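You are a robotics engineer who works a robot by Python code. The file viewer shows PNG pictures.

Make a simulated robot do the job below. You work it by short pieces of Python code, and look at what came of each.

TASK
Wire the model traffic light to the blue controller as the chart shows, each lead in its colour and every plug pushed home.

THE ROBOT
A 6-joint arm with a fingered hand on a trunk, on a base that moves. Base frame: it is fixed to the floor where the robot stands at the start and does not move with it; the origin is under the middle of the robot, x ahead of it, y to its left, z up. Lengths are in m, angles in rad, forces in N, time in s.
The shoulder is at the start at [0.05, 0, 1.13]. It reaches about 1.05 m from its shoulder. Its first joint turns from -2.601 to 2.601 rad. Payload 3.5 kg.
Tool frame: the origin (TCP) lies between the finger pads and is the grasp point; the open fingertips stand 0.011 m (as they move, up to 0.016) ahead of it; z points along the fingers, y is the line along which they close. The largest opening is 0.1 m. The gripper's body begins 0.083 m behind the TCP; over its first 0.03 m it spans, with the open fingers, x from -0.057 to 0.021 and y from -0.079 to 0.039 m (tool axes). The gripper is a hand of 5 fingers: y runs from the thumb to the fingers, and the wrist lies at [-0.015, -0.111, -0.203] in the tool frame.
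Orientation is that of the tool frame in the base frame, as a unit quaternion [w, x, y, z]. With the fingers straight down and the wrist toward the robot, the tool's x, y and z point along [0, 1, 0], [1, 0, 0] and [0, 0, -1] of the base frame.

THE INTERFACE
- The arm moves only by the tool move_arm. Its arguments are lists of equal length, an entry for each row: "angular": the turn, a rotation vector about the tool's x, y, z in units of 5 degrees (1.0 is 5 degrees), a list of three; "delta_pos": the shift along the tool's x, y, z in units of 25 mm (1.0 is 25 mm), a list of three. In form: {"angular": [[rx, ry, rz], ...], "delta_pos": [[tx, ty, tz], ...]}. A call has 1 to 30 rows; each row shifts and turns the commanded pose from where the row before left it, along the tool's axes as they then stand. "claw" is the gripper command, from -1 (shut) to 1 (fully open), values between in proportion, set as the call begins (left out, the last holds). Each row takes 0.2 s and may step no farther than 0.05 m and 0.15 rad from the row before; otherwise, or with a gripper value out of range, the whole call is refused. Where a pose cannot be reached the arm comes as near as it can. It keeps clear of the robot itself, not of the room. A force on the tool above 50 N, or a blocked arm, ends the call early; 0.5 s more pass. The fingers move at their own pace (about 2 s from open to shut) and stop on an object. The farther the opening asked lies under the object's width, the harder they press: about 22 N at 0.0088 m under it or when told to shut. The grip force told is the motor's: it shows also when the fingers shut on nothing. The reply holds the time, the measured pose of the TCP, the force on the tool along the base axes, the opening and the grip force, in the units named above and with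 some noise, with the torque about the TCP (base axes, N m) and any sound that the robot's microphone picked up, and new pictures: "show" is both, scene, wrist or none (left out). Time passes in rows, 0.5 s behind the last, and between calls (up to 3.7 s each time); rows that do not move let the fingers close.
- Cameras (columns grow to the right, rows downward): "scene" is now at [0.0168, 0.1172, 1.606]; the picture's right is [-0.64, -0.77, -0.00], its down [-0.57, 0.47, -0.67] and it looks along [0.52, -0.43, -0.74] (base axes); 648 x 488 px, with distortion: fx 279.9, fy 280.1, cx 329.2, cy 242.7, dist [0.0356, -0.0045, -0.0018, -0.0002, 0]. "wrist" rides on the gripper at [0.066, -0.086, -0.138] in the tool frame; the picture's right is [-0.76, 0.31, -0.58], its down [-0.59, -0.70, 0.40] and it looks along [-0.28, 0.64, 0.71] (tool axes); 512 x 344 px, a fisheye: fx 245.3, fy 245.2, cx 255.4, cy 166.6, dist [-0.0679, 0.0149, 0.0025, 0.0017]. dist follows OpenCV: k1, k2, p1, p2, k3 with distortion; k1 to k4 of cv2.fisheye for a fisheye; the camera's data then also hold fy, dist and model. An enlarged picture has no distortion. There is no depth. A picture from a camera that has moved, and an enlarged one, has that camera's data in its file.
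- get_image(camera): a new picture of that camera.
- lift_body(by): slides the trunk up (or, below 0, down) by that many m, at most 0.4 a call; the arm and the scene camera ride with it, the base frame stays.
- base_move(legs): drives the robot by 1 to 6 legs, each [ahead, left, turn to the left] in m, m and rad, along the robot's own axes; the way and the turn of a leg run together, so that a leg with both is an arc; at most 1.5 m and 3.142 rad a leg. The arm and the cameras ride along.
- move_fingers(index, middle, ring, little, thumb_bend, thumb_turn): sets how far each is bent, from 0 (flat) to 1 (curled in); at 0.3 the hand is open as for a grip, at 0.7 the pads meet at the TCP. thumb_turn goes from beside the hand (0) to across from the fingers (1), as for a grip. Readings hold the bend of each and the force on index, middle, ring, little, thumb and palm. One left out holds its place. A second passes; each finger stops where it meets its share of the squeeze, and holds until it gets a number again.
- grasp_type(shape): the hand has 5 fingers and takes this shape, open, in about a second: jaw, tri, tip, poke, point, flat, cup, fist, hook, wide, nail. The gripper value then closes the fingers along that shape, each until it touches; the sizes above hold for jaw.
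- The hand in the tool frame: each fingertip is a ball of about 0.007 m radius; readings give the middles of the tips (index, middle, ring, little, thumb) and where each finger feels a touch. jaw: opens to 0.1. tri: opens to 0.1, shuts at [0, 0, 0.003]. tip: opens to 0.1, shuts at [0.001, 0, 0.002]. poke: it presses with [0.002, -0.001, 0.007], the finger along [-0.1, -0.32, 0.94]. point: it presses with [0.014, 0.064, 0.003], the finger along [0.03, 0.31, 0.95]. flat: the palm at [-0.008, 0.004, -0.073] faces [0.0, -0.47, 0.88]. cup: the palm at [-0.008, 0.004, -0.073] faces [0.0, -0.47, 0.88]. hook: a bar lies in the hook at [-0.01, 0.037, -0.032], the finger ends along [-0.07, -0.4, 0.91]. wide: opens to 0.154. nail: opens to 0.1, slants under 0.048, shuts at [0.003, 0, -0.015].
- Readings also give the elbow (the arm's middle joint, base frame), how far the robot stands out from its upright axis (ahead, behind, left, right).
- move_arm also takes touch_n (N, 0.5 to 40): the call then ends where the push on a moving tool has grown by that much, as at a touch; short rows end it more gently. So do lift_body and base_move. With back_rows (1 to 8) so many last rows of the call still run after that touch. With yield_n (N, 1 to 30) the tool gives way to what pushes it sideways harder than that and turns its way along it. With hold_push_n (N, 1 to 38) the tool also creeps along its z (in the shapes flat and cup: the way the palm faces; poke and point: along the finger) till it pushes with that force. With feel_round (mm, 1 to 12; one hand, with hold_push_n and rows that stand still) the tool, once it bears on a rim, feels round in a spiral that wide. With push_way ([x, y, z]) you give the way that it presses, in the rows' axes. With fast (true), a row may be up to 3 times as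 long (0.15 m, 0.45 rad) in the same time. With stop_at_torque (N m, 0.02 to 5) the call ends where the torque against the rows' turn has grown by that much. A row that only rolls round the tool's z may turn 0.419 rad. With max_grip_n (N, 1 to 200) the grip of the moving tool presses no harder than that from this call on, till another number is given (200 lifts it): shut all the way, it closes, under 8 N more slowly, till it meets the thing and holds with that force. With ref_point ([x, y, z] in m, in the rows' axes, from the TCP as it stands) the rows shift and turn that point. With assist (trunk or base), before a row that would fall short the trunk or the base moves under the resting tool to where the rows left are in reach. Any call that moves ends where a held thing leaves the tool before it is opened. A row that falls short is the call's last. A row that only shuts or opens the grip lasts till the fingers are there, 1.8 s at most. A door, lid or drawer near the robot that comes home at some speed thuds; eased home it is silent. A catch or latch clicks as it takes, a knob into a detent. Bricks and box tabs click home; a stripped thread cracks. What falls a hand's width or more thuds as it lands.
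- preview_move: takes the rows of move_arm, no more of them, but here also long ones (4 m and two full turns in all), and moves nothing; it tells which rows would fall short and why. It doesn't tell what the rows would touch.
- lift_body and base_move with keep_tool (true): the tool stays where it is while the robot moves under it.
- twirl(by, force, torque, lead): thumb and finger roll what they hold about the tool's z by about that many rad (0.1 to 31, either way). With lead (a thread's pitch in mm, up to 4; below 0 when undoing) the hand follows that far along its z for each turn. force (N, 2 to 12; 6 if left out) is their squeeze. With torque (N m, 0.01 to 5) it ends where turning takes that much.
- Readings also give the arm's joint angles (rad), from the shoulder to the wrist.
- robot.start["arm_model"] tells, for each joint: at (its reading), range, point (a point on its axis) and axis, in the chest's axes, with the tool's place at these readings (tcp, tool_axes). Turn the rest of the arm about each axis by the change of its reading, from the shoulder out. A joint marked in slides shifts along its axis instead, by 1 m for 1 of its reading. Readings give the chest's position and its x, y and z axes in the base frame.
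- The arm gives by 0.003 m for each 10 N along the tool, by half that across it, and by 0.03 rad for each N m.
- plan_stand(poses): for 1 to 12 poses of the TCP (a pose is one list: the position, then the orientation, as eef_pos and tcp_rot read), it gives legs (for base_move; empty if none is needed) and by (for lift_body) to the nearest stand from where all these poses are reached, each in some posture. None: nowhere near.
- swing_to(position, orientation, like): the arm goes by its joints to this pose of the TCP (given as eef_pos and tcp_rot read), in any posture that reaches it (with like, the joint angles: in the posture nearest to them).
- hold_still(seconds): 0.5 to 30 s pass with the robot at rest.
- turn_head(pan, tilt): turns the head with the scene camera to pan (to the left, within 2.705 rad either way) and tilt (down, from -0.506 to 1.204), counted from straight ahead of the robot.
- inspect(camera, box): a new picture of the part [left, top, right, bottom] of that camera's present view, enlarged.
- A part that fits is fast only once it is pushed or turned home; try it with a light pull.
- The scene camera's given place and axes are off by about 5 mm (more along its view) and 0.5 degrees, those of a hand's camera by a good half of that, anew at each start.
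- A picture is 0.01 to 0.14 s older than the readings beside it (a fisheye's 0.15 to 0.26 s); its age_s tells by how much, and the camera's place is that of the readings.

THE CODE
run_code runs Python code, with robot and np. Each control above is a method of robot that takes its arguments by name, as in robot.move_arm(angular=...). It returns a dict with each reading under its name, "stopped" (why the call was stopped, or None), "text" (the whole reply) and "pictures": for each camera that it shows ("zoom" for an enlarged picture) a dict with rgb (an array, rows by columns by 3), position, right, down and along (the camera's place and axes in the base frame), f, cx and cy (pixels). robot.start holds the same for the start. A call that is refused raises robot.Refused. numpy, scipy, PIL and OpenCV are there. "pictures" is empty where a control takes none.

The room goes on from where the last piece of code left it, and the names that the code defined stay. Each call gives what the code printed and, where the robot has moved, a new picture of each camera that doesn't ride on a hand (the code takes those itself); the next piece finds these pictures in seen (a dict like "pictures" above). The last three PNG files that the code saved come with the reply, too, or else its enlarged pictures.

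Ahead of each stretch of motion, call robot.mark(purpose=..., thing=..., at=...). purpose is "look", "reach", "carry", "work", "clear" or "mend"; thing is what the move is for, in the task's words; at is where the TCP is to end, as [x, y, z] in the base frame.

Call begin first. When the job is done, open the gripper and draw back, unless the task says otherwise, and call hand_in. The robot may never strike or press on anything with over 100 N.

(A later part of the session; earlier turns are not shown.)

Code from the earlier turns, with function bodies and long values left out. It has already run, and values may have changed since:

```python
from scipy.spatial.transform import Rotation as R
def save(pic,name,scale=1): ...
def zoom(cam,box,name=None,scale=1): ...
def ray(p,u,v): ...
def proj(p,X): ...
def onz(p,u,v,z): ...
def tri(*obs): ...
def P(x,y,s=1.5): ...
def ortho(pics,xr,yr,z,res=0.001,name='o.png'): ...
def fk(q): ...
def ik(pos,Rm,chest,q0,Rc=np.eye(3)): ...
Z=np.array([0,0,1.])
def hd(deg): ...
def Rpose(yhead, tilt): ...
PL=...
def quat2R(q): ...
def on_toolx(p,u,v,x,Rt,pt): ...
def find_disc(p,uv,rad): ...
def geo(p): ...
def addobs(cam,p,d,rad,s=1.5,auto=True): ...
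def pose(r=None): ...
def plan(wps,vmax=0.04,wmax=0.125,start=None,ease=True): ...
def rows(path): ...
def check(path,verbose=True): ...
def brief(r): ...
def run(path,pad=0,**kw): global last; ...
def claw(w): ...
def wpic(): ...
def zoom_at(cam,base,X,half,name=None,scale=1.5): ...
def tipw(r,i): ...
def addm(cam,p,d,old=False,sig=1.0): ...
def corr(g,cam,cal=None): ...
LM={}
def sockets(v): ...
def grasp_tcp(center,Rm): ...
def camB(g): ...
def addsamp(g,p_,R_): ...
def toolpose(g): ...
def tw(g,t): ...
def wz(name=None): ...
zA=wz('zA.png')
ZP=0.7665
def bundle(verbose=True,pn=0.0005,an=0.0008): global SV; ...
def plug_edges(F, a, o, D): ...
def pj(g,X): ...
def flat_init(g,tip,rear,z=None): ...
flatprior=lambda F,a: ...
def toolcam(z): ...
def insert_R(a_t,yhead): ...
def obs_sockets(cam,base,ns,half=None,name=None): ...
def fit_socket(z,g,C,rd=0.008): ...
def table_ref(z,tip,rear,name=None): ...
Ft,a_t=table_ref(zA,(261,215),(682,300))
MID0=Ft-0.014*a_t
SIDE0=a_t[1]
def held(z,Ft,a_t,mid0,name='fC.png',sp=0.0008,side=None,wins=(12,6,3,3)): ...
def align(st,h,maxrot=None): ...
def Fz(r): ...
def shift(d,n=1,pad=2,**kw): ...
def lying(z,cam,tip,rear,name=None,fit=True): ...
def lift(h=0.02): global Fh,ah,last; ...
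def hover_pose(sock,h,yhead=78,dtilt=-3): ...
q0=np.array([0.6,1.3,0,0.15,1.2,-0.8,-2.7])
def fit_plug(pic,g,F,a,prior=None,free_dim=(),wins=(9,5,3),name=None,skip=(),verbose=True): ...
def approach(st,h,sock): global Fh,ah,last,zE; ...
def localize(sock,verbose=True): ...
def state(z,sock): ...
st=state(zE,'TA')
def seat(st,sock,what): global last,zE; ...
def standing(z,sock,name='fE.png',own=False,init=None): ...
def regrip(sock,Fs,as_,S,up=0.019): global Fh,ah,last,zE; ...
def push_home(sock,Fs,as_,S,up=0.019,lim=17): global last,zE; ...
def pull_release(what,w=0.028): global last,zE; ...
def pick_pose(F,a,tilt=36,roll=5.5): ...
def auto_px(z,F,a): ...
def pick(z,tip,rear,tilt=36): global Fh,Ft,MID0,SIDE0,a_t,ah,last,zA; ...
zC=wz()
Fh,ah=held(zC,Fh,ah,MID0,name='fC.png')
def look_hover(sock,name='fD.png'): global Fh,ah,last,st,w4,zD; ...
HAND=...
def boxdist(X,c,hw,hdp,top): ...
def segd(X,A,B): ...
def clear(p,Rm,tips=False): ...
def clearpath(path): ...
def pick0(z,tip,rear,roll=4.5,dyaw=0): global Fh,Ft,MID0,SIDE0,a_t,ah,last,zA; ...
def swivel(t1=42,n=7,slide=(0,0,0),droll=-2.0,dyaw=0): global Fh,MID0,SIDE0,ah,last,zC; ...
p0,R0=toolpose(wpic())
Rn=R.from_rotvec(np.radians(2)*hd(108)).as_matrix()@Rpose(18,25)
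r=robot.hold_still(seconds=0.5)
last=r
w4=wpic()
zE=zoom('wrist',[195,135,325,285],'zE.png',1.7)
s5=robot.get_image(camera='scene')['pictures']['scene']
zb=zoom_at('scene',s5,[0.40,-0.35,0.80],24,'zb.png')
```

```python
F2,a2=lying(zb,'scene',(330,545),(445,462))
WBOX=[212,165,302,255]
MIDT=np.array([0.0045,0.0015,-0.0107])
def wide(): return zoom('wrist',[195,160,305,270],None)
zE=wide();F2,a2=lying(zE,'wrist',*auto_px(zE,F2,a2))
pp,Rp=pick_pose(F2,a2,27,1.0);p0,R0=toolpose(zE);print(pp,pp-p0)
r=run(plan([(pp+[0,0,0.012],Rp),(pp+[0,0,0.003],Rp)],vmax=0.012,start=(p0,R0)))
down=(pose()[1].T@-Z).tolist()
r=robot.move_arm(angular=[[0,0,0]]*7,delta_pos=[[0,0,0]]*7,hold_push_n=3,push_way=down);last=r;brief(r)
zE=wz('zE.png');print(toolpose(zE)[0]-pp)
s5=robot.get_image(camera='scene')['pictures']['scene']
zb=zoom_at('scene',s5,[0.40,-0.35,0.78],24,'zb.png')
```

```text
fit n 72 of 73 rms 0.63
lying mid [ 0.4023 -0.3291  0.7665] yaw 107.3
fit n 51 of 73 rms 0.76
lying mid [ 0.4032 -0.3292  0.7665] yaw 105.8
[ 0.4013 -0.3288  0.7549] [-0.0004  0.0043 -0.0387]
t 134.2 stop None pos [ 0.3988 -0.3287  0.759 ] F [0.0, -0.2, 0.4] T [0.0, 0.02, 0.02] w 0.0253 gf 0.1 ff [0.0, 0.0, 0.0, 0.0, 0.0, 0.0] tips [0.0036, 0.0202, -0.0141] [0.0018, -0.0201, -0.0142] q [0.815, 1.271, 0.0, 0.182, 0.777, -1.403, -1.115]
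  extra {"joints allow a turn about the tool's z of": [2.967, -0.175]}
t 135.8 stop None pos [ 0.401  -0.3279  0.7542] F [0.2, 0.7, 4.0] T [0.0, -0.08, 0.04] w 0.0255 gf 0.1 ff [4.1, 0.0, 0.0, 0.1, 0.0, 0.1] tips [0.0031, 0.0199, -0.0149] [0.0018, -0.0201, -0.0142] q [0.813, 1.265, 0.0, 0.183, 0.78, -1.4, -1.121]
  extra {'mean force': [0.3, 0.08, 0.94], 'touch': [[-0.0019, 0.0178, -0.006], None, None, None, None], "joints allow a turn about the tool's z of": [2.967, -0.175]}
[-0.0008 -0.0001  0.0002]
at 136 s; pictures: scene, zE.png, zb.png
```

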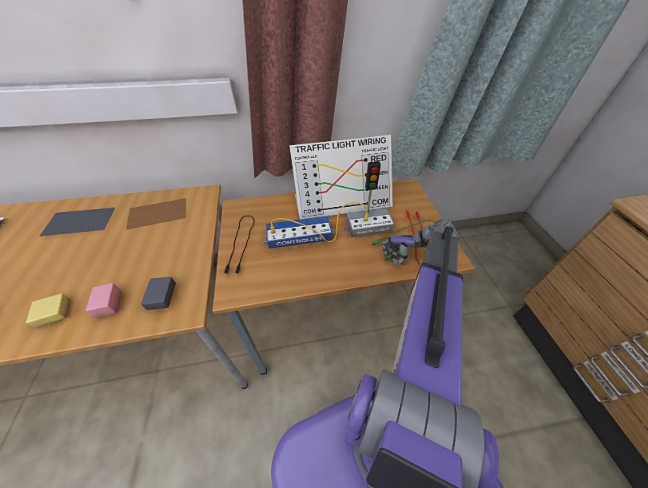

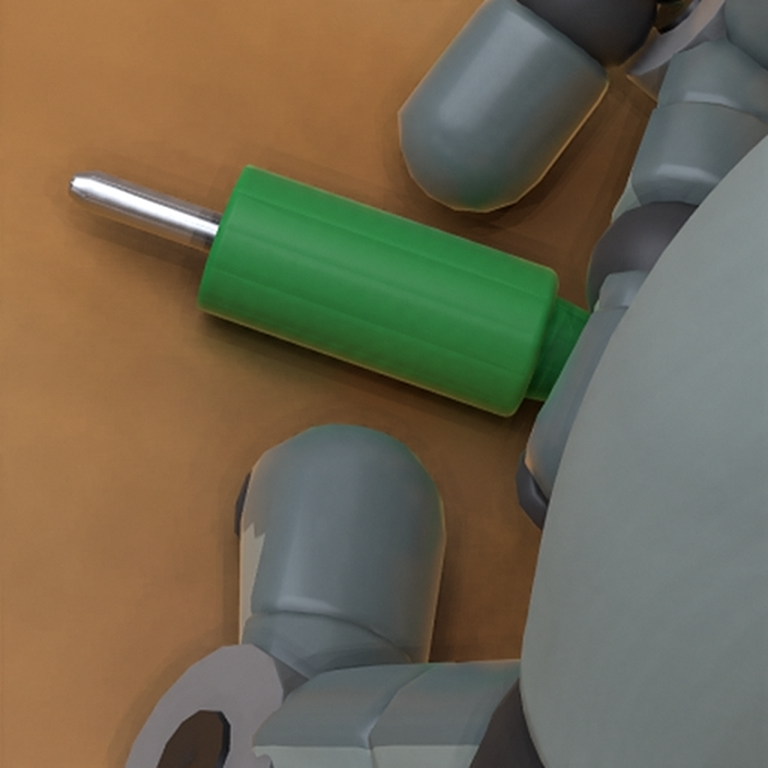

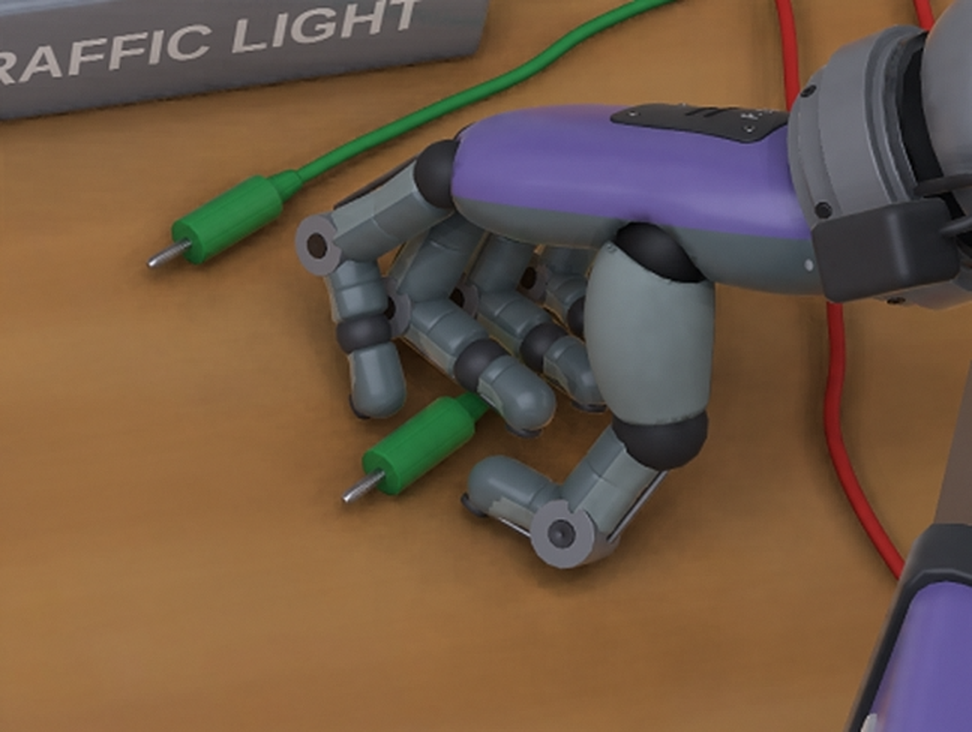

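```python
r=robot.move_arm(angular=[[0,0,0]]*8,delta_pos=[[0,0,0]]*8,claw=-1,max_grip_n=5,hold_push_n=3,push_way=down);last=r;brief(r);print(r['fingertips'])
zA=wz();g=corr(geo(zA),'wrist');p_,R_=toolpose(zA);print('tcp',p_,p_-pp)
F1,a1,_=fit_plug(zA,g,F2,a2,lambda F,a:[(F[2]-ZP)/0.001,a[2]/0.05],name='fA.png',wins=(22,14,9,5,3))
Ft,a_t=R_.T@(F1-p_),R_.T@a1;MID0=Ft-0.014*a_t;SIDE0=a_t[1];Fh,ah=Ft,a_t;print('mid in tool',MID0,a_t,F1,a1)
s5=robot.get_image(camera='scene')['pictures']['scene']
zb=zoom_at('scene',s5,[0.40,-0.35,0.78],24,'zb.png')
```

```text
t 138.4 stop None pos [ 0.4    -0.3291  0.7537] F [0.1, -0.3, 2.7] T [0.0, -0.02, 0.02] w 0.0068 gf 5.3 ff [6.7, 0.0, 0.1, 0.1, 6.5, 0.0] tips [0.004, 0.0099, -0.0146] [0.0028, -0.0116, -0.0149] q [0.815, 1.264, 0.0, 0.183, 0.778, -1.4, -1.121]
  extra {'mean force': [-0.16, -0.03, 2.27], 'touch': [[0.004, 0.006, -0.0153], None, None, None, [0.003, -0.0071, -0.013]], "joints allow a turn about the tool's z of": [2.967, -0.175]}
[[0.004, 0.0099, -0.0146], [-0.0082, -0.0151, -0.0445], [-0.0233, -0.0186, -0.0512], [-0.0319, -0.017, -0.0602], [0.0028, -0.0116, -0.0149]]
tcp [ 0.3995 -0.3292  0.7528] [-0.0018 -0.0004 -0.0021]
fit n 0 of 73 rms 0.0
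mid in tool [ 0.2626 -0.0003  0.1191] [0.8731 0.2027 0.4434] [ 0.3196 -0.0382  0.7665] [-0.0729  0.9973 -0.    ]
at 138 s; pictures: scene, fA.png, zb.png
```

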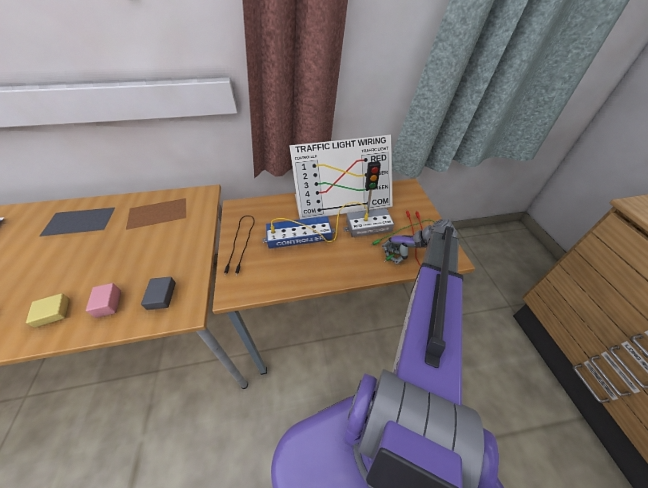

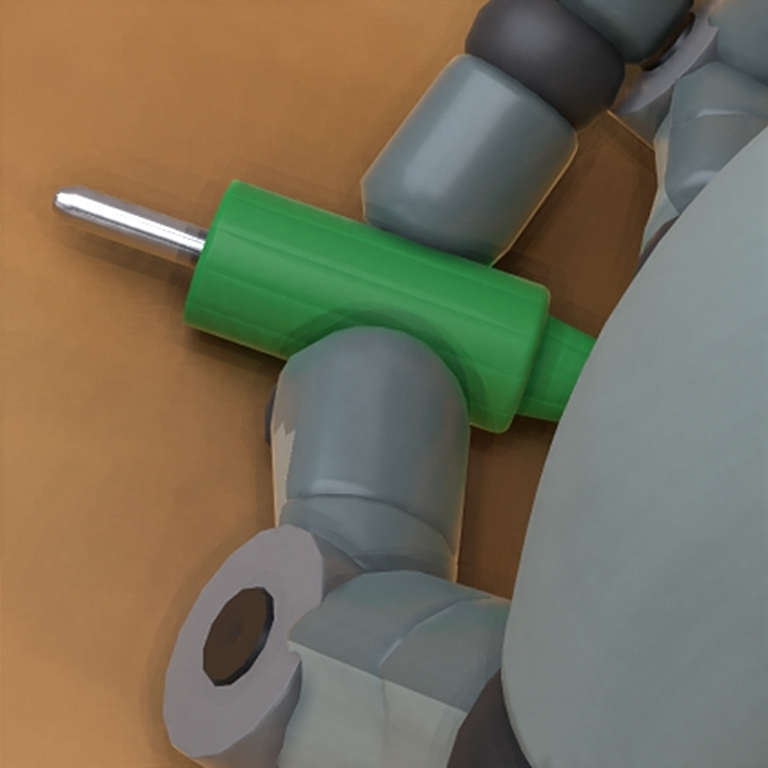

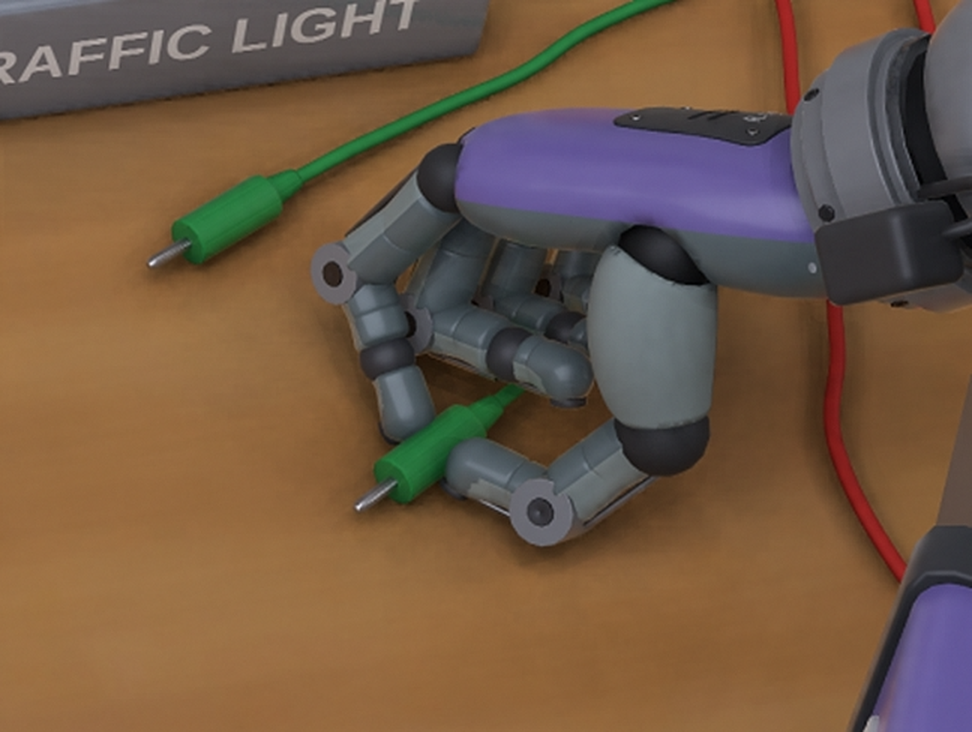

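```python
def tabfit(zA,tip,rear):
    global Ft,a_t,MID0,SIDE0,Fh,ah
    g=corr(geo(zA),'wrist');p_,R_=toolpose(zA);F,a=flat_init(g,tip,rear)
    F1,a1,_=fit_plug(zA,g,F,a,lambda F,a:[(F[2]-ZP)/0.001,a[2]/0.02],name='fA.png',wins=(9,5,3))
    Ft,a_t=R_.T@(F1-p_),R_.T@a1;MID0=Ft-0.014*a_t;SIDE0=a_t[1];Fh,ah=Ft,a_t;print('mid in tool',MID0,a_t,F1,a1)
tabfit(zA,(54,198),(522,357))
robot.mark(purpose='carry',thing='green lead, first plug to traffic light GREEN',at=[0.582,-0.364,0.83])
p0,R0=pose()
r=run([(p0,R0)]+[(p0+[0,0,h],R0) for h in (0.003,0.008,0.014,0.02)],pad=3,max_grip_n=14)
r=robot.hold_still(seconds=0.5);last=r;brief(r)
zC=wz();Fh,ah=held(zC,Fh,ah,MID0,name='fC.png')
```

```text
fit n 57 of 73 rms 0.96
mid in tool [ 0.0051 -0.002  -0.0123] [ 0.886  -0.0069  0.4636] [ 0.3942 -0.3172  0.766 ] [-0.2803  0.9599 -0.0088]
t 139.9 stop None pos [ 0.4007 -0.3286  0.7723] F [0.4, 0.0, 0.1] T [0.01, 0.02, 0.03] w 0.0062 gf 6.0 ff [7.1, 0.1, 0.1, 0.1, 7.2, 0.1] tips [0.004, 0.0099, -0.0146] [0.0028, -0.0116, -0.0149] q [0.815, 1.292, 0.0, 0.178, 0.775, -1.419, -1.101]
  extra {'mean force': [-0.08, -0.17, -0.1], 'touch': [[0.0028, 0.0052, -0.0137], None, None, None, [0.004, -0.0056, -0.0129]], "joints allow a turn about the tool's z of": [2.793, -0.175]}
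t 140.4 stop None pos [ 0.4007 -0.3286  0.7722] F [-0.2, -0.9, 0.8] T [-0.01, -0.03, 0.0] w 0.0062 gf 6.4 ff [7.1, 0.1, 0.1, 0.1, 7.3, 0.1] tips [0.004, 0.0099, -0.0146] [0.0028, -0.0116, -0.0149] q [0.815, 1.292, 0.0, 0.178, 0.775, -1.419, -1.101]
  extra {'mean force': [0.25, 0.35, -0.02], 'touch': [[0.0034, 0.0061, -0.0139], None, None, None, [0.0047, -0.0057, -0.0132]]}
fit n 53 of 73 rms 0.99
held F [ 0.0174 -0.0015 -0.0051] tilt 26.1 side 0.2 tip [ 0.03   -0.0014  0.001 ] mid [ 0.0049 -0.0016 -0.0113]
at 140 s; pictures: scene, fA.png, fC.png
```

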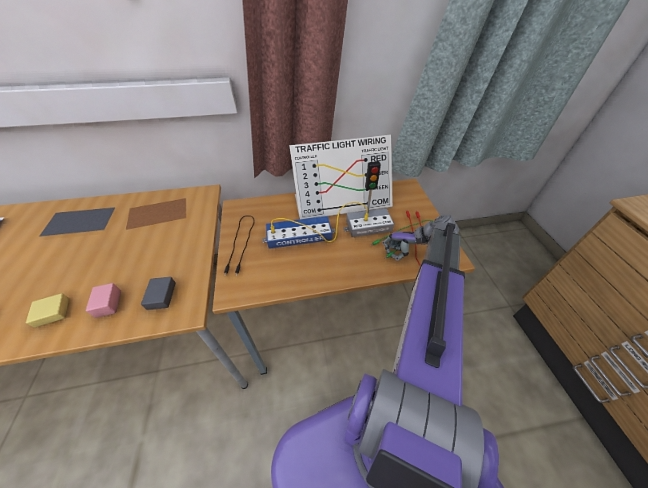

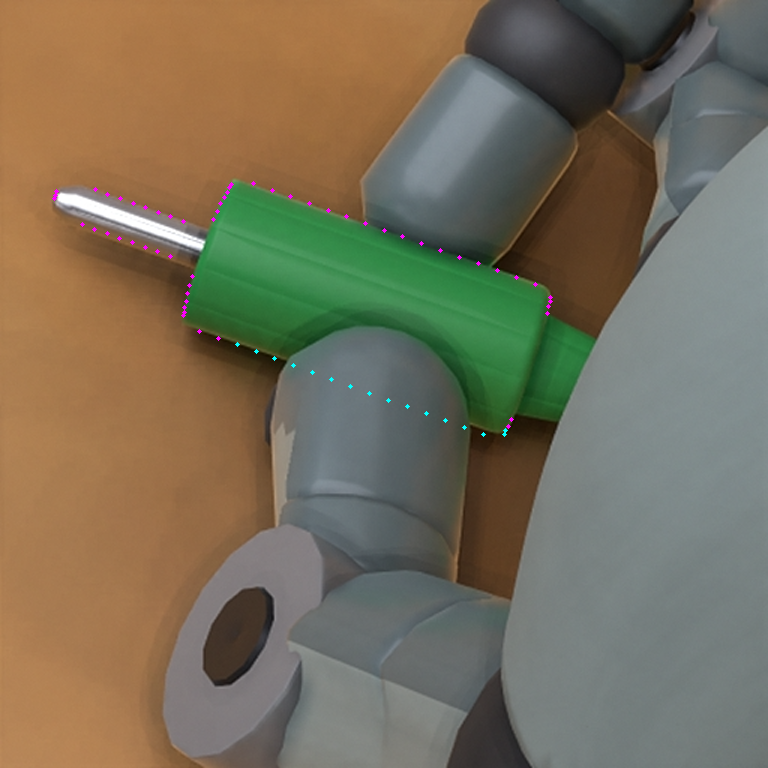

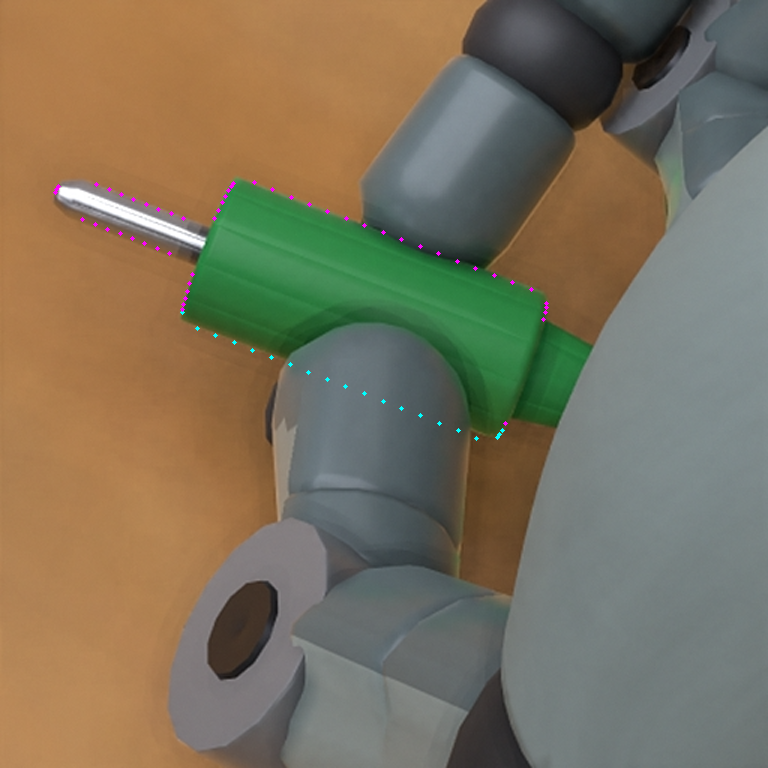

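```python
r=robot.move_arm(angular=[[0,0,0]]*4,delta_pos=[[0,0,0]]*4,max_grip_n=24);last=r;brief(r)
r=robot.hold_still(seconds=0.5);last=r;brief(r)
zC=wz();Fh,ah=held(zC,Fh,ah,MID0,name='fC.png')
pA,RA=toolpose(zA);gb=corr(geo(zb),'scene')
for n,q,x in [('th tip',(470,465),0.003),('th IP',(548,500),0.003),('th MCP',(665,440),0.002),('ix tip',(410,420),0.004),('ix DIP',(387,357),0.006),('ix PIP',(343,272),0.008),('ix MCP',(440,178),0.012),('mid PIP',(412,322),-0.0095),('mid tip',(565,372),-0.008)]:
    print(n,on_toolx(gb,*P(*q),x,RA,pA))
ch0=np.array(last['chest position']);PN=np.array([0.0035,-0.001,-0.0145])
for dz in (0,-0.08,-0.14):
    ch=ch0+[0,0,dz];print('dz',dz)
    for sock,yh in (('TG',80),('TC',80),('TR',58),('CC',75),('C3',78),('C4',82)):
        print('  ',sock,*[ik(LM[sock]+[0,0,0.014]-Rpose(yh,tl)@PN,Rpose(yh,tl),ch,q0)[[1,3,4,5,6]].round(2) for tl in(-62,-68)])
    for k,(xy,a) in list(PL.items())[:2]+[('g1',((0.487,-0.322),103))]+list(PL.items())[6:]:
        Rm=Rpose(a-90,27);print('  ',k,ik(np.r_[xy,0.768]-Rm@PN,Rm,ch,[0.5,1.3,0,0.1,0.8,-1,-1] if k[0]!='r' else [0.5,1.3,0,0.2,-0.8,-1,1.5])[[1,3,4,5,6]].round(2))
```

```text
t 141.3 stop None pos [ 0.4007 -0.3286  0.7722] F [-0.2, 0.9, 0.1] T [0.02, 0.01, 0.0] w 0.0056 gf 10.0 ff [8.5, 0.1, 0.1, 0.0, 8.7, 0.0] tips [0.004, 0.0099, -0.0146] [0.0028, -0.0116, -0.0149] q [0.815, 1.292, 0.0, 0.178, 0.775, -1.419, -1.101]
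  extra {'mean force': [-0.21, 0.0, -0.3], 'touch': [[0.0029, 0.0058, -0.0137], None, None, None, [0.003, -0.0073, -0.0137]], "joints allow a turn about the tool's z of": [2.793, -0.175]}
t 141.8 stop None pos [ 0.4007 -0.3286  0.7722] F [0.7, -0.1, 0.1] T [0.01, -0.02, 0.0] w 0.0056 gf 10.0 ff [8.5, 0.0, 0.0, 0.0, 8.7, 0.0] tips [0.004, 0.0099, -0.0146] [0.0028, -0.0116, -0.0149] q [0.815, 1.292, 0.0, 0.178, 0.775, -1.419, -1.101]
  extra {'mean force': [0.2, 0.13, -0.32], 'touch': [[0.0025, 0.0053, -0.0143], None, None, None, [0.0029, -0.007, -0.013]]}
fit n 53 of 73 rms 1.05
held F [ 0.0173 -0.0014 -0.005 ] tilt 25.8 side 1.0 tip [ 0.0299 -0.0012  0.0011] mid [ 0.0047 -0.0017 -0.0111]
th tip [ 0.003  -0.011  -0.0159]
th IP [ 0.003  -0.033  -0.0219]
th MCP [ 0.002  -0.0502 -0.0534]
ix tip [ 0.004   0.0083 -0.0156]
ix DIP [ 0.006   0.0211 -0.0263]
ix PIP [ 0.008   0.0419 -0.0381]
ix MCP [ 0.012   0.0292 -0.0763]
mid PIP [-0.0095  0.0269 -0.0306]
mid tip [-0.008  -0.0157 -0.0466]
dz 0
   TG [ 1.27  0.22  1.27 -1.17 -3.  ] [ 1.25  0.22  1.37 -1.16 -3.13]
   TC [ 1.28  0.24  1.26 -1.22 -3.01] [ 1.26  0.24  1.36 -1.21 -3.13]
   TR [ 1.23  0.14  1.38 -0.63 -2.88] [ 1.2   0.14  1.57 -0.61 -3.12]
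   CC [ 1.23  0.14  1.36 -0.77 -2.93] [ 1.2   0.14  1.51 -0.75 -3.12]
   C3 [ 1.23  0.14  1.38 -0.64 -2.89] [ 1.2   0.14  1.56 -0.62 -3.12]
   C4 [ 1.24  0.15  1.36 -0.78 -2.93] [ 1.21  0.15  1.5  -0.77 -3.12]
   k1 [ 1.31  0.29  0.8  -1.37 -1.04]
   k2 [ 1.3   0.27  0.79 -1.4  -1.08]
   g1 [ 1.28  0.23  0.81 -1.31 -1.02]
   r1 [ 1.3   0.29 -0.77 -0.93  1.98]
   r2 [ 1.3   0.29 -0.75 -0.87  1.9 ]
dz -0.08
   TG [ 1.39  0.21  1.23 -1.2  -2.89] [ 1.36  0.2   1.33 -1.19 -3.01]
   TC [ 1.39  0.23  1.22 -1.25 -2.9 ] [ 1.36  0.22  1.32 -1.24 -3.02]
   TR [ 1.36  0.12  1.22 -0.66 -2.68] [ 1.33  0.11  1.39 -0.62 -2.9 ]
   CC [ 1.36  0.12  1.24 -0.8  -2.75] [ 1.33  0.12  1.38 -0.77 -2.94]
   C3 [ 1.36  0.12  1.22 -0.67 -2.69] [ 1.33  0.11  1.39 -0.64 -2.9 ]
   C4 [ 1.36  0.13  1.24 -0.82 -2.76] [ 1.33  0.12  1.38 -0.79 -2.94]
   k1 [ 1.41  0.28  0.79 -1.44 -0.97]
   k2 [ 1.4   0.26  0.78 -1.47 -1.01]
   g1 [ 1.39  0.21  0.79 -1.38 -0.94]
   r1 [ 1.41  0.27 -0.72 -1.01  1.9 ]
   r2 [ 1.41  0.28 -0.69 -0.95  1.82]
dz -0.14
   TG [ 1.47  0.2   1.2  -1.23 -2.8 ] [ 1.45  0.19  1.29 -1.21 -2.92]
   TC [ 1.48  0.22  1.2  -1.28 -2.82] [ 1.45  0.21  1.29 -1.26 -2.93]
   TR [ 1.46  0.11  1.1  -0.7  -2.54] [ 1.43  0.1   1.26 -0.65 -2.74]
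   CC [ 1.46  0.11  1.15 -0.84 -2.63] [ 1.43  0.1   1.29 -0.79 -2.8 ]
   C3 [ 1.46  0.11  1.11 -0.71 -2.54] [ 1.43  0.1   1.26 -0.66 -2.74]
   C4 [ 1.46  0.12  1.16 -0.85 -2.64] [ 1.43  0.11  1.29 -0.81 -2.81]
   k1 [ 1.49  0.27  0.78 -1.5  -0.91]
   k2 [ 1.49  0.25  0.78 -1.53 -0.95]
   g1 [ 1.48  0.2   0.78 -1.45 -0.87]
   r1 [ 1.49  0.27 -0.69 -1.07  1.84]
   r2 [ 1.49  0.27 -0.66 -1.01  1.76]
at 142 s; pictures: scene, fC.png
```

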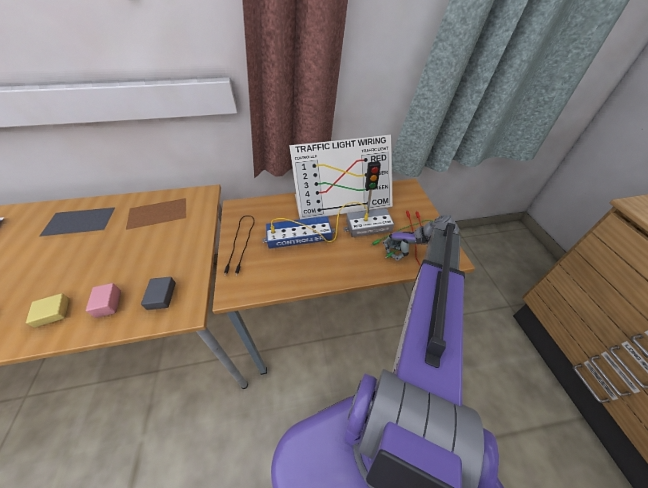

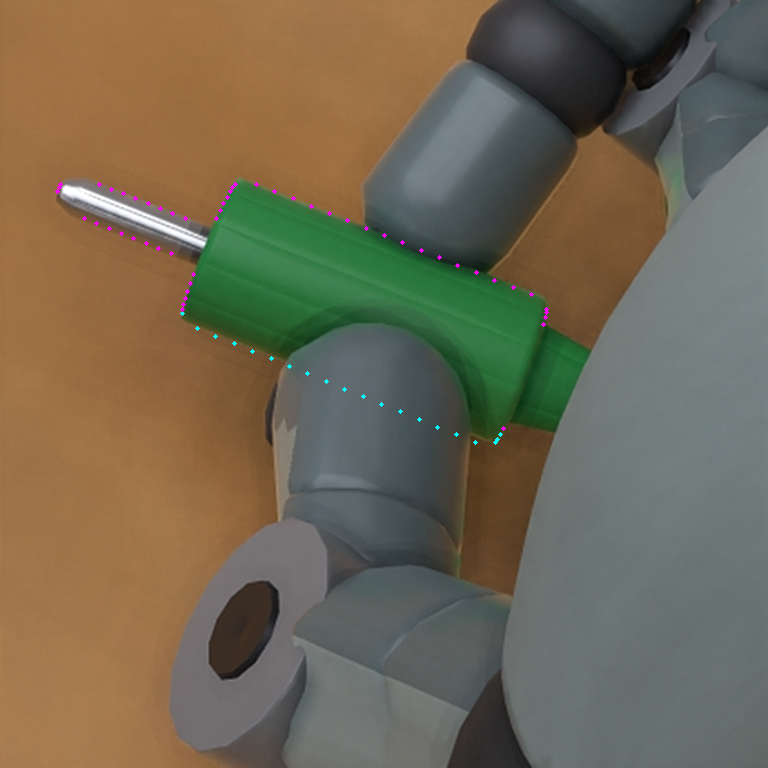

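```python
HAND[0]=((0.004,0.019,-0.0145),.007);HAND[1]=((0.006,0.031,-0.025),.007);HAND[2]=((0.008,0.049,-0.039),.009)
HAND[13]=((0.002,-0.02,-0.0145),.008);HAND[14]=((0.002,-0.042,-0.022),.010);HAND[15]=((0.002,-0.055,-0.055),.012)
HAND[4]=((-0.0095,0.031,-0.031),.009);HAND[5]=((-0.027,0.029,-0.034),.009);HAND[6]=((-0.043,0.025,-0.044),.009)
HAND+=[((0.007,0.04,-0.032),.007),((0.002,-0.031,-0.018),.008)]
for yh in (70,78,85,92):
    hv=hover_pose('TG',-0.014,yhead=yh,dtilt=-2);print(yh,clear(*hv))
path=plan([([0.425,-0.338,0.815],Rpose(36,20))],vmax=0.025,wmax=0.11,start=toolpose(zC),ease=False)
ok,Q=check(path);clearpath(path);assert ok
r=run(path)
r=robot.lift_body(by=-0.14,keep_tool=True);last=r;brief(r)
zC=wz();Fh,ah=held(zC,Fh,ah,MID0,name='fC.png')
hv=hover_pose('TG',0.018,yhead=85,dtilt=-2)
path=plan([([0.47,-0.36,0.85],Rpose(64,-2)),([0.53,-0.368,0.868],Rpose(80,-40)),hv],vmax=0.025,wmax=0.11,start=toolpose(zC))
ok,Q=check(path);clearpath(path);print(ok)
```

```text
70 {'Tbox': (0.0089, 0), 'TA': (-0.0059, 4)}
78 {'Tbox': (0.0089, 0), 'TA': (-0.0012, 4)}
85 {'Tbox': (0.0089, 0), 'TA': (0.0031, 4)}
92 {'Tbox': (0.0089, 0), 'TA': (0.0074, 4)}
rows 4 min [ 0.76  1.29  0.    0.18  0.7  -1.59 -1.33] max [ 0.81  1.38  0.    0.21  0.78 -1.42 -1.1 ] maxstep [0.01 0.02 0.   0.01 0.02 0.04 0.06]
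clear {}
t 143.1 stop None pos [ 0.4231 -0.3377  0.8134] F [0.1, -0.5, -0.4] T [0.01, 0.02, -0.01] w 0.0055 gf 9.8 ff [9.4, 0.0, 0.0, 0.0, 9.6, 0.0] tips [0.004, 0.0099, -0.0146] [0.0028, -0.0116, -0.0149] q [0.764, 1.381, 0.0, 0.213, 0.698, -1.581, -1.325]
  extra {'touch': [[0.003, 0.0069, -0.0139], None, None, None, [0.0037, -0.0062, -0.0114]], "joints allow a turn about the tool's z of": [3.142, 0.0]}
t 143.7 stop None pos [ 0.4234 -0.3377  0.8131] F [0.2, -0.1, -0.2] T [-0.04, 0.0, 0.02] w 0.0055 gf 9.6 ff [9.5, 0.0, 0.1, 0.0, 9.7, 0.0] tips [0.004, 0.0099, -0.0146] [0.0028, -0.0116, -0.0149] q [0.764, 1.379, 0.0, 0.213, 0.698, -1.581, -1.323]
  extra {'touch': [[0.0023, 0.0065, -0.0138], None, None, None, [0.0033, -0.0054, -0.0121]], 'out of reach, approached as far as the arm can': 'row 1'}
fit n 53 of 73 rms 0.94
held F [ 0.017  -0.0016 -0.0053] tilt 26.3 side 0.4 tip [ 0.0295 -0.0015  0.0009] mid [ 0.0044 -0.0017 -0.0115]
rows 19 min [ 0.71  1.31  0.    0.21  0.64 -1.61 -3.06] max [ 0.77  1.47  0.    0.23  1.29 -1.26 -1.32] maxstep [0.01 0.03 0.   0.01 0.09 0.04 0.12]
clear {'TA': (0.011, 0, 19)}
False
at 144 s; pictures: scene, fC.png
```

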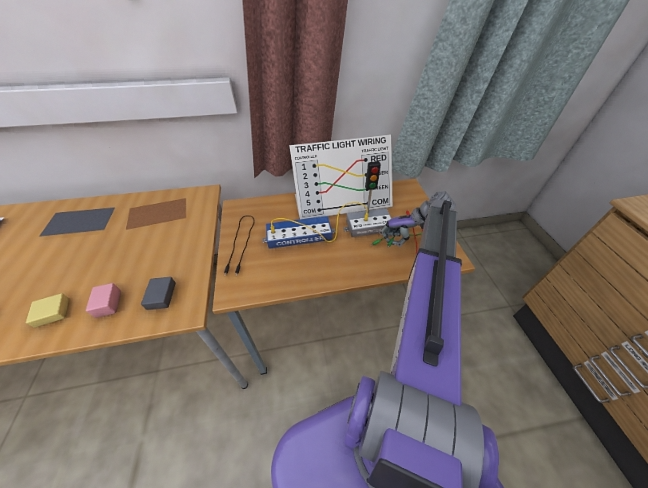

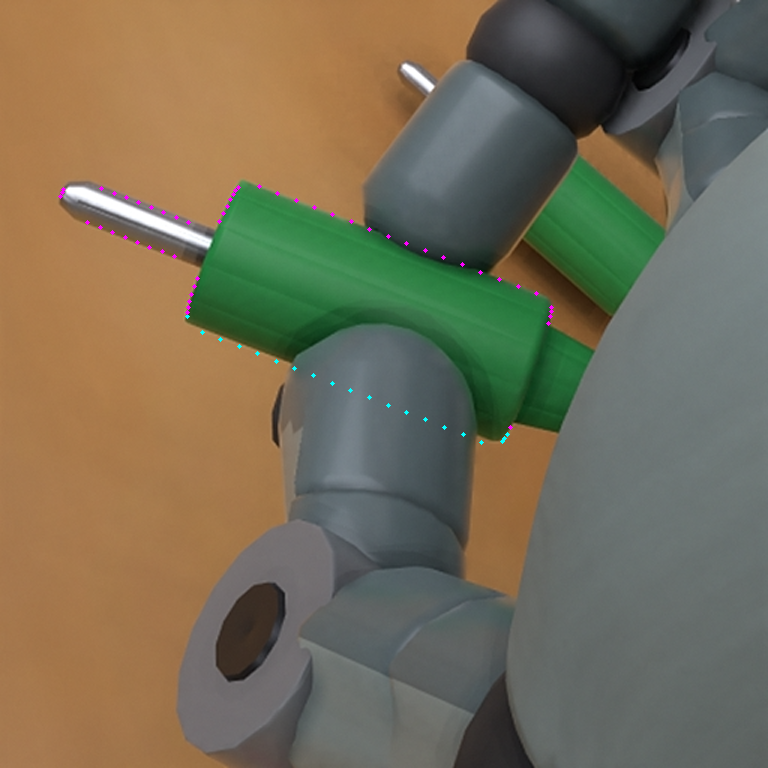

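```python
print(last['text'][-700:])
def preview(path):
    A,D=rows(path);t=robot.preview_move(angular=A[:30],delta_pos=D[:30])['text'];print(t.split('fingertips')[0]);return t.startswith('every row')
for wp in ([([0.465,-0.355,0.85],Rpose(62,-5)),([0.505,-0.365,0.865],Rpose(76,-32))],[([0.465,-0.355,0.85],Rpose(56,-8)),([0.505,-0.365,0.865],Rpose(72,-36))]):
    path=plan(wp,vmax=0.025,wmax=0.11,start=toolpose(zC));ok,Q=check(path);clearpath(path);print(Q[:,5].round(2));preview(path)
```

```text
forces: [9.5, 0.0, 0.1, 0.0, 9.7, 0.0]
fingertips: [[0.004, 0.0099, -0.0146], [-0.0081, -0.0154, -0.0488], [-0.0223, -0.0194, -0.0549], [-0.0328, -0.0173, -0.0619], [0.0028, -0.0116, -0.0149]]
touch: [[0.0023, 0.0065, -0.0138], -, -, -, [0.0033, -0.0054, -0.0121]]
joint angles: [0.764, 1.379, 0.0, 0.213, 0.698, -1.581, -1.323]
elbow: [0.3112, -0.405, 1.0185]
out of reach, approached as far as the arm can: row 1
trunk travel left (down, up): [-0.624, 0.086]
robot x, y, heading: [-0.1578, 0.0013, 0.003]
stands out: [0.652, 0.331, 0.31, 0.535]
chest position: [-0.1588, -0.001, 1.13]
chest axes: [[1.0, 0.0001, -0.0006], [-0.0001, 1.0, 0.0004], [0.0006, -0.0004, 1.0]]
head pan, tilt: [-0.4, 0.85]
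rows 13 min [ 0.72  1.38  0.    0.19  0.65 -1.58 -2.39] max [ 0.77  1.46  0.    0.21  0.84 -1.4  -1.32] maxstep [0.01 0.02 0.   0.01 0.04 0.03 0.1 ]
clear {}
[-1.58 -1.58 -1.58 -1.58 -1.57 -1.57 -1.56 -1.54 -1.51 -1.48 -1.45 -1.42
 -1.4  -1.4 ]
every row is in reach

rows 13 min [ 0.72  1.38  0.    0.17  0.66 -1.58 -2.41] max [ 0.77  1.46  0.    0.21  0.88 -1.3  -1.32] maxstep [0.01 0.02 0.   0.   0.04 0.03 0.11]
clear {}
[-1.58 -1.57 -1.55 -1.53 -1.51 -1.49 -1.46 -1.43 -1.4  -1.37 -1.34 -1.32
 -1.31 -1.3 ]
every row is in reach
at 144 s; pictures: scene
```

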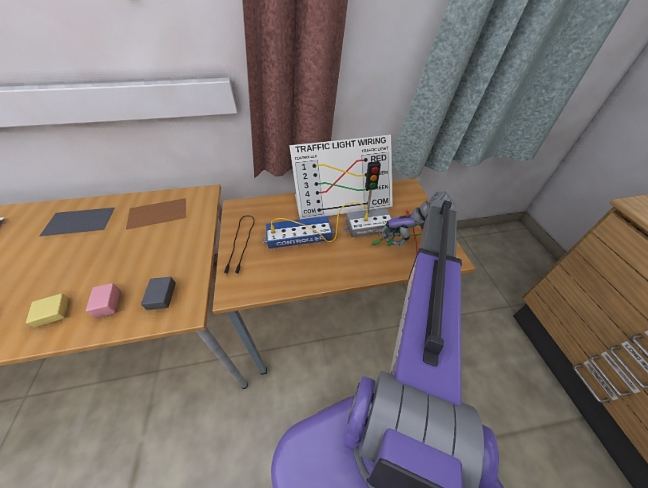

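```python
r=run(path)
assert not r['stopped']
r=robot.lift_body(by=-0.14,keep_tool=True);last=r;brief(r);print(r['chest position'])
zC=wz();Fh,ah=held(zC,Fh,ah,MID0,name='fC.png')
hv=hover_pose('TG',0.018,yhead=85,dtilt=-1)
path=plan([([0.55,-0.366,0.86],Rpose(82,-57)),hv],vmax=0.025,wmax=0.11,start=toolpose(zC))
ok,Q=check(path);clearpath(path);pv=preview(path)
if ok and pv:
    r=run(path);look_hover('TG')
    s4=robot.get_image(camera='scene')['pictures']['scene']
    zb=zoom_at('scene',s4,[0.5,-0.42,0.8],55,'zb.png')
```

```text
t 146.8 stop None pos [ 0.5055 -0.3645  0.8668] F [0.1, -0.5, -0.1] T [0.01, 0.01, -0.02] w 0.0053 gf 10.0 ff [9.2, 0.0, 0.1, 0.1, 9.1, 0.0] tips [0.004, 0.0099, -0.0146] [0.0032, -0.0111, -0.0158] q [0.74, 1.433, 0.0, 0.173, 0.878, -1.299, -2.407]
  extra {'touch': [[0.0036, 0.0066, -0.0146], None, None, None, [0.0016, -0.0066, -0.0135]], "joints allow a turn about the tool's z of": [1.92, -1.047]}
t 149.6 stop None pos [ 0.5059 -0.3648  0.8672] F [-0.6, 0.7, -0.8] T [-0.01, -0.01, -0.02] w 0.005 gf 10.2 ff [7.8, 0.0, 0.0, 0.0, 7.8, 0.0] tips [0.0042, 0.0108, -0.015] [0.0032, -0.0111, -0.0158] q [0.74, 1.649, 0.0, 0.169, 0.843, -1.442, -2.238]
  extra {'touch': [[0.0043, 0.0062, -0.014], None, None, None, [0.0028, -0.0068, -0.0138]]}
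[-0.1595, 0.0002, 0.9901]
fit n 54 of 73 rms 1.08
held F [ 0.0177 -0.0022 -0.0052] tilt 23.8 side -2.1 tip [ 0.0305 -0.0027  0.0005] mid [ 0.0049 -0.0017 -0.0108]
rows 8 min [ 0.74  1.5   0.    0.17  0.84 -1.44 -2.87] max [ 0.76  1.65  0.    0.21  1.29 -1.34 -2.24] maxstep [0.01 0.03 0.   0.01 0.09 0.02 0.1 ]
clear {'TA': (0.0121, 0, 8)}
every row is in reach

t 151.8 stop None pos [ 0.5899 -0.3603  0.8505] F [0.2, 0.2, -0.5] T [0.01, -0.01, -0.03] w 0.0049 gf 9.8 ff [7.5, 0.0, 0.0, 0.0, 7.6, 0.0] tips [0.0042, 0.0108, -0.015] [0.0035, -0.0108, -0.0147] q [0.735, 1.499, 0.0, 0.206, 1.283, -1.332, -2.871]
  extra {'touch': [[0.004, 0.0046, -0.0137], None, None, None, [0.0031, -0.0056, -0.0144]], "joints allow a turn about the tool's z of": [2.094, -0.175]}
t 152.3 stop None pos [ 0.5895 -0.3603  0.8505] F [-0.4, 0.5, -0.1] T [0.01, -0.03, -0.01] w 0.0049 gf 9.8 ff [7.4, 0.0, 0.1, 0.1, 7.6, 0.0] tips [0.0042, 0.0108, -0.015] [0.0035, -0.0108, -0.0147] q [0.735, 1.499, 0.0, 0.206, 1.283, -1.332, -2.869]
  extra {'mean force': [-0.02, 0.1, -0.81], 'touch': [[0.0035, 0.0048, -0.0129], None, None, None, [0.0032, -0.0059, -0.0146]]}
fit n 58 of 73 rms 0.99
held F [ 0.0188 -0.0014 -0.0059] tilt 18.4 side 0.1 tip [ 0.0321 -0.0014 -0.0014] mid [ 0.0055 -0.0014 -0.0103]
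localize ['TR', 'TG', 'TC'] shift mm [0.51 0.03 0.09] res [-0.3 -0.2  0.3 -0.1 -0.3  0.2]
tip-socket mm [-0.13  1.06 16.31] axis lean deg [-4.4  2.2] tcp [ 0.589  -0.3607  0.8507]
at 152 s; pictures: scene, w4.png, fD.png, zb.png
```

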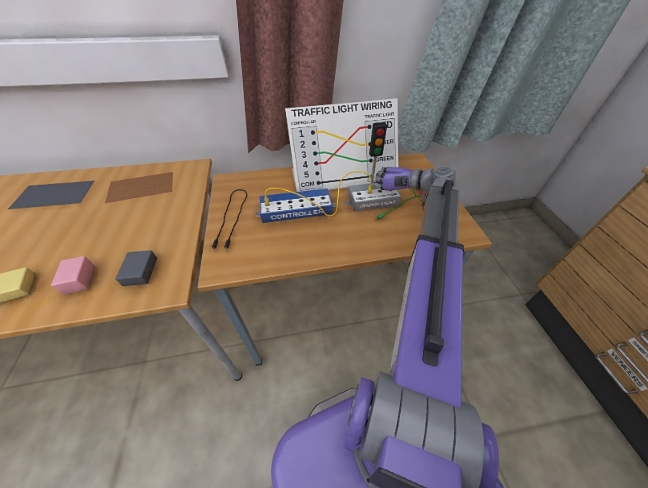

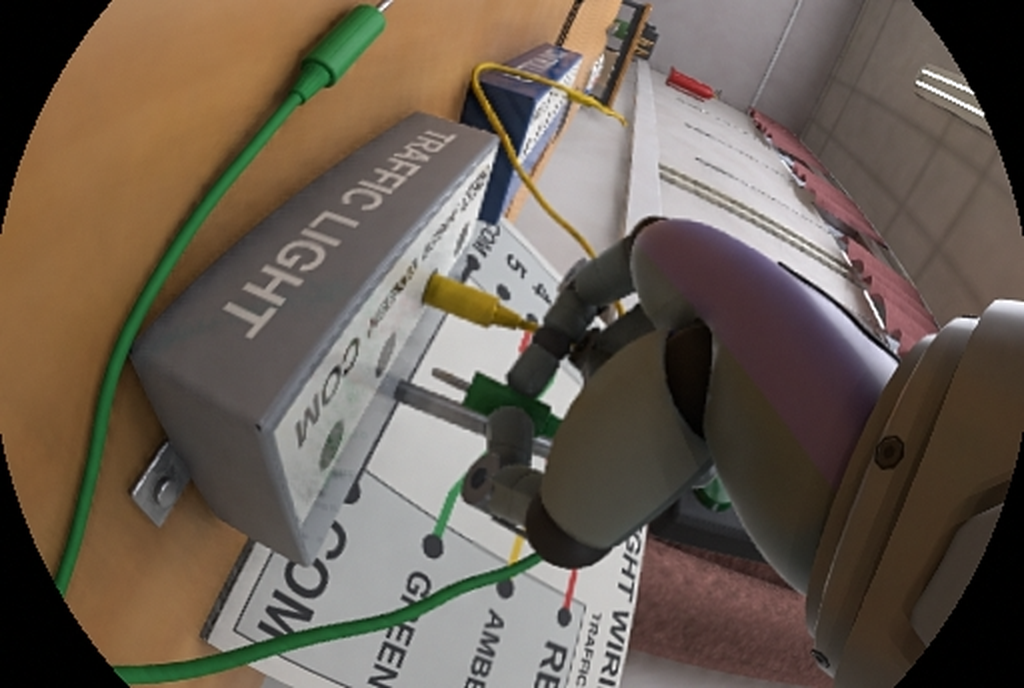

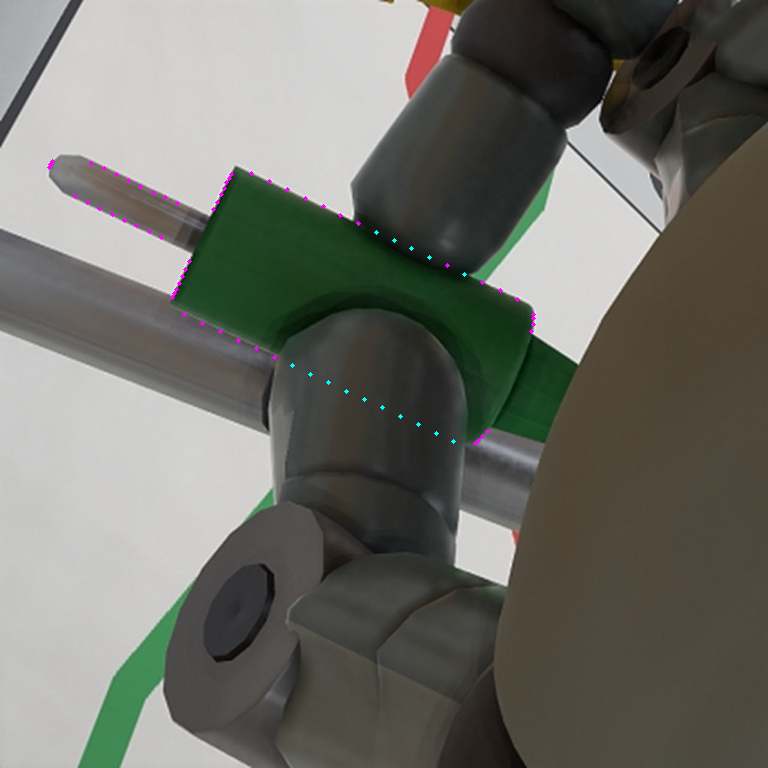

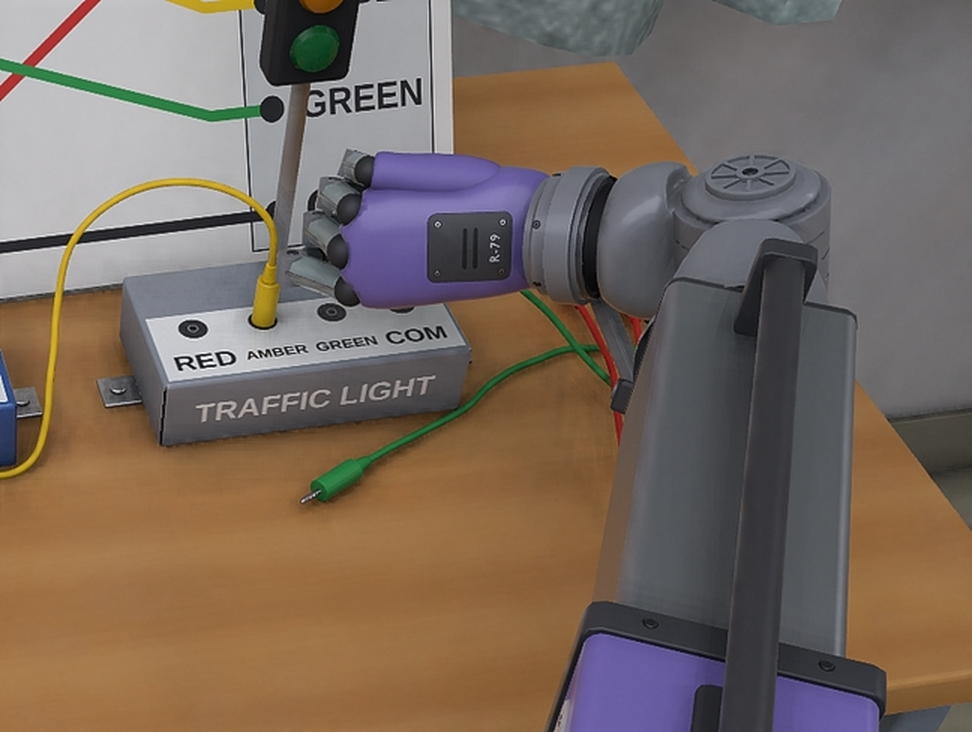

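```python
def approach(st,h,sock):
    global last,zE,Fh,ah
    p_,R_,tip,aw,S=st;ch=np.array(last['chest position']);Rc=np.array(last['chest axes']).T
    for k in (1,0.85,0.7,0.55,0.4,0.2,0,-0.3):
        Rn=R.from_rotvec(k*np.cross(aw,-Z)).as_matrix()@R_;pn=S+[0,0,h]-Rn@(Fh+0.014*ah)
        q=ik(pn+[0,0,-0.024],Rn,ch,last['joint angles'],Rc)
        if abs(q[6])<2.975 and abs(q[4])<2.83: break
    print('k',k,'q at home',q,clear(pn+[0,0,-0.02],Rn))
    path=plan([(pn,Rn)],vmax=0.008,wmax=0.04,start=(p_,R_))
    r=run(path,pad=1);r=robot.hold_still(seconds=0.5);last=r
    zE=wz();addsamp(zE,*pose());Fh,ah=held(zE,Fh,ah,MID0,name='fE.png');return state(zE,sock)
WBOX=[203,158,298,253]
st=approach(st,0.003,'TG')
```

```text
k 0.4 q at home [ 0.7382  1.4382  0.      0.2079  1.3152 -1.3101 -2.9649] {'Tbox': (0.0076, 0), 'TA': (0.0034, 4)}
t 153.2 stop None pos [ 0.5882 -0.3622  0.8379] F [-0.8, 0.3, 0.1] T [-0.01, 0.01, 0.0] w 0.0052 gf 9.7 ff [7.5, 0.0, 0.0, 0.0, 7.6, 0.1] tips [0.0042, 0.0108, -0.015] [0.0035, -0.0108, -0.0147] q [0.738, 1.473, 0.0, 0.204, 1.311, -1.319, -2.932]
  extra {'touch': [[0.0044, 0.005, -0.0143], None, None, None, [0.0026, -0.006, -0.0138]], "joints allow a turn about the tool's z of": [2.094, -0.175]}
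fit n 58 of 73 rms 0.98
held F [ 0.0187 -0.0012 -0.0057] tilt 18.4 side 0.1 tip [ 0.032  -0.0012 -0.0013] mid [ 0.0054 -0.0012 -0.0101]
localize ['TR', 'TG', 'TC'] shift mm [-0.31 -0.35  0.81] res [-0.3  0.4  0.2 -0.2 -0.3 -0.1]
tip-socket mm [-0.13  0.09  3.08] axis lean deg [-2.5  1.4] tcp [ 0.587  -0.3618  0.8385]
at 154 s; pictures: scene, fE.png
```

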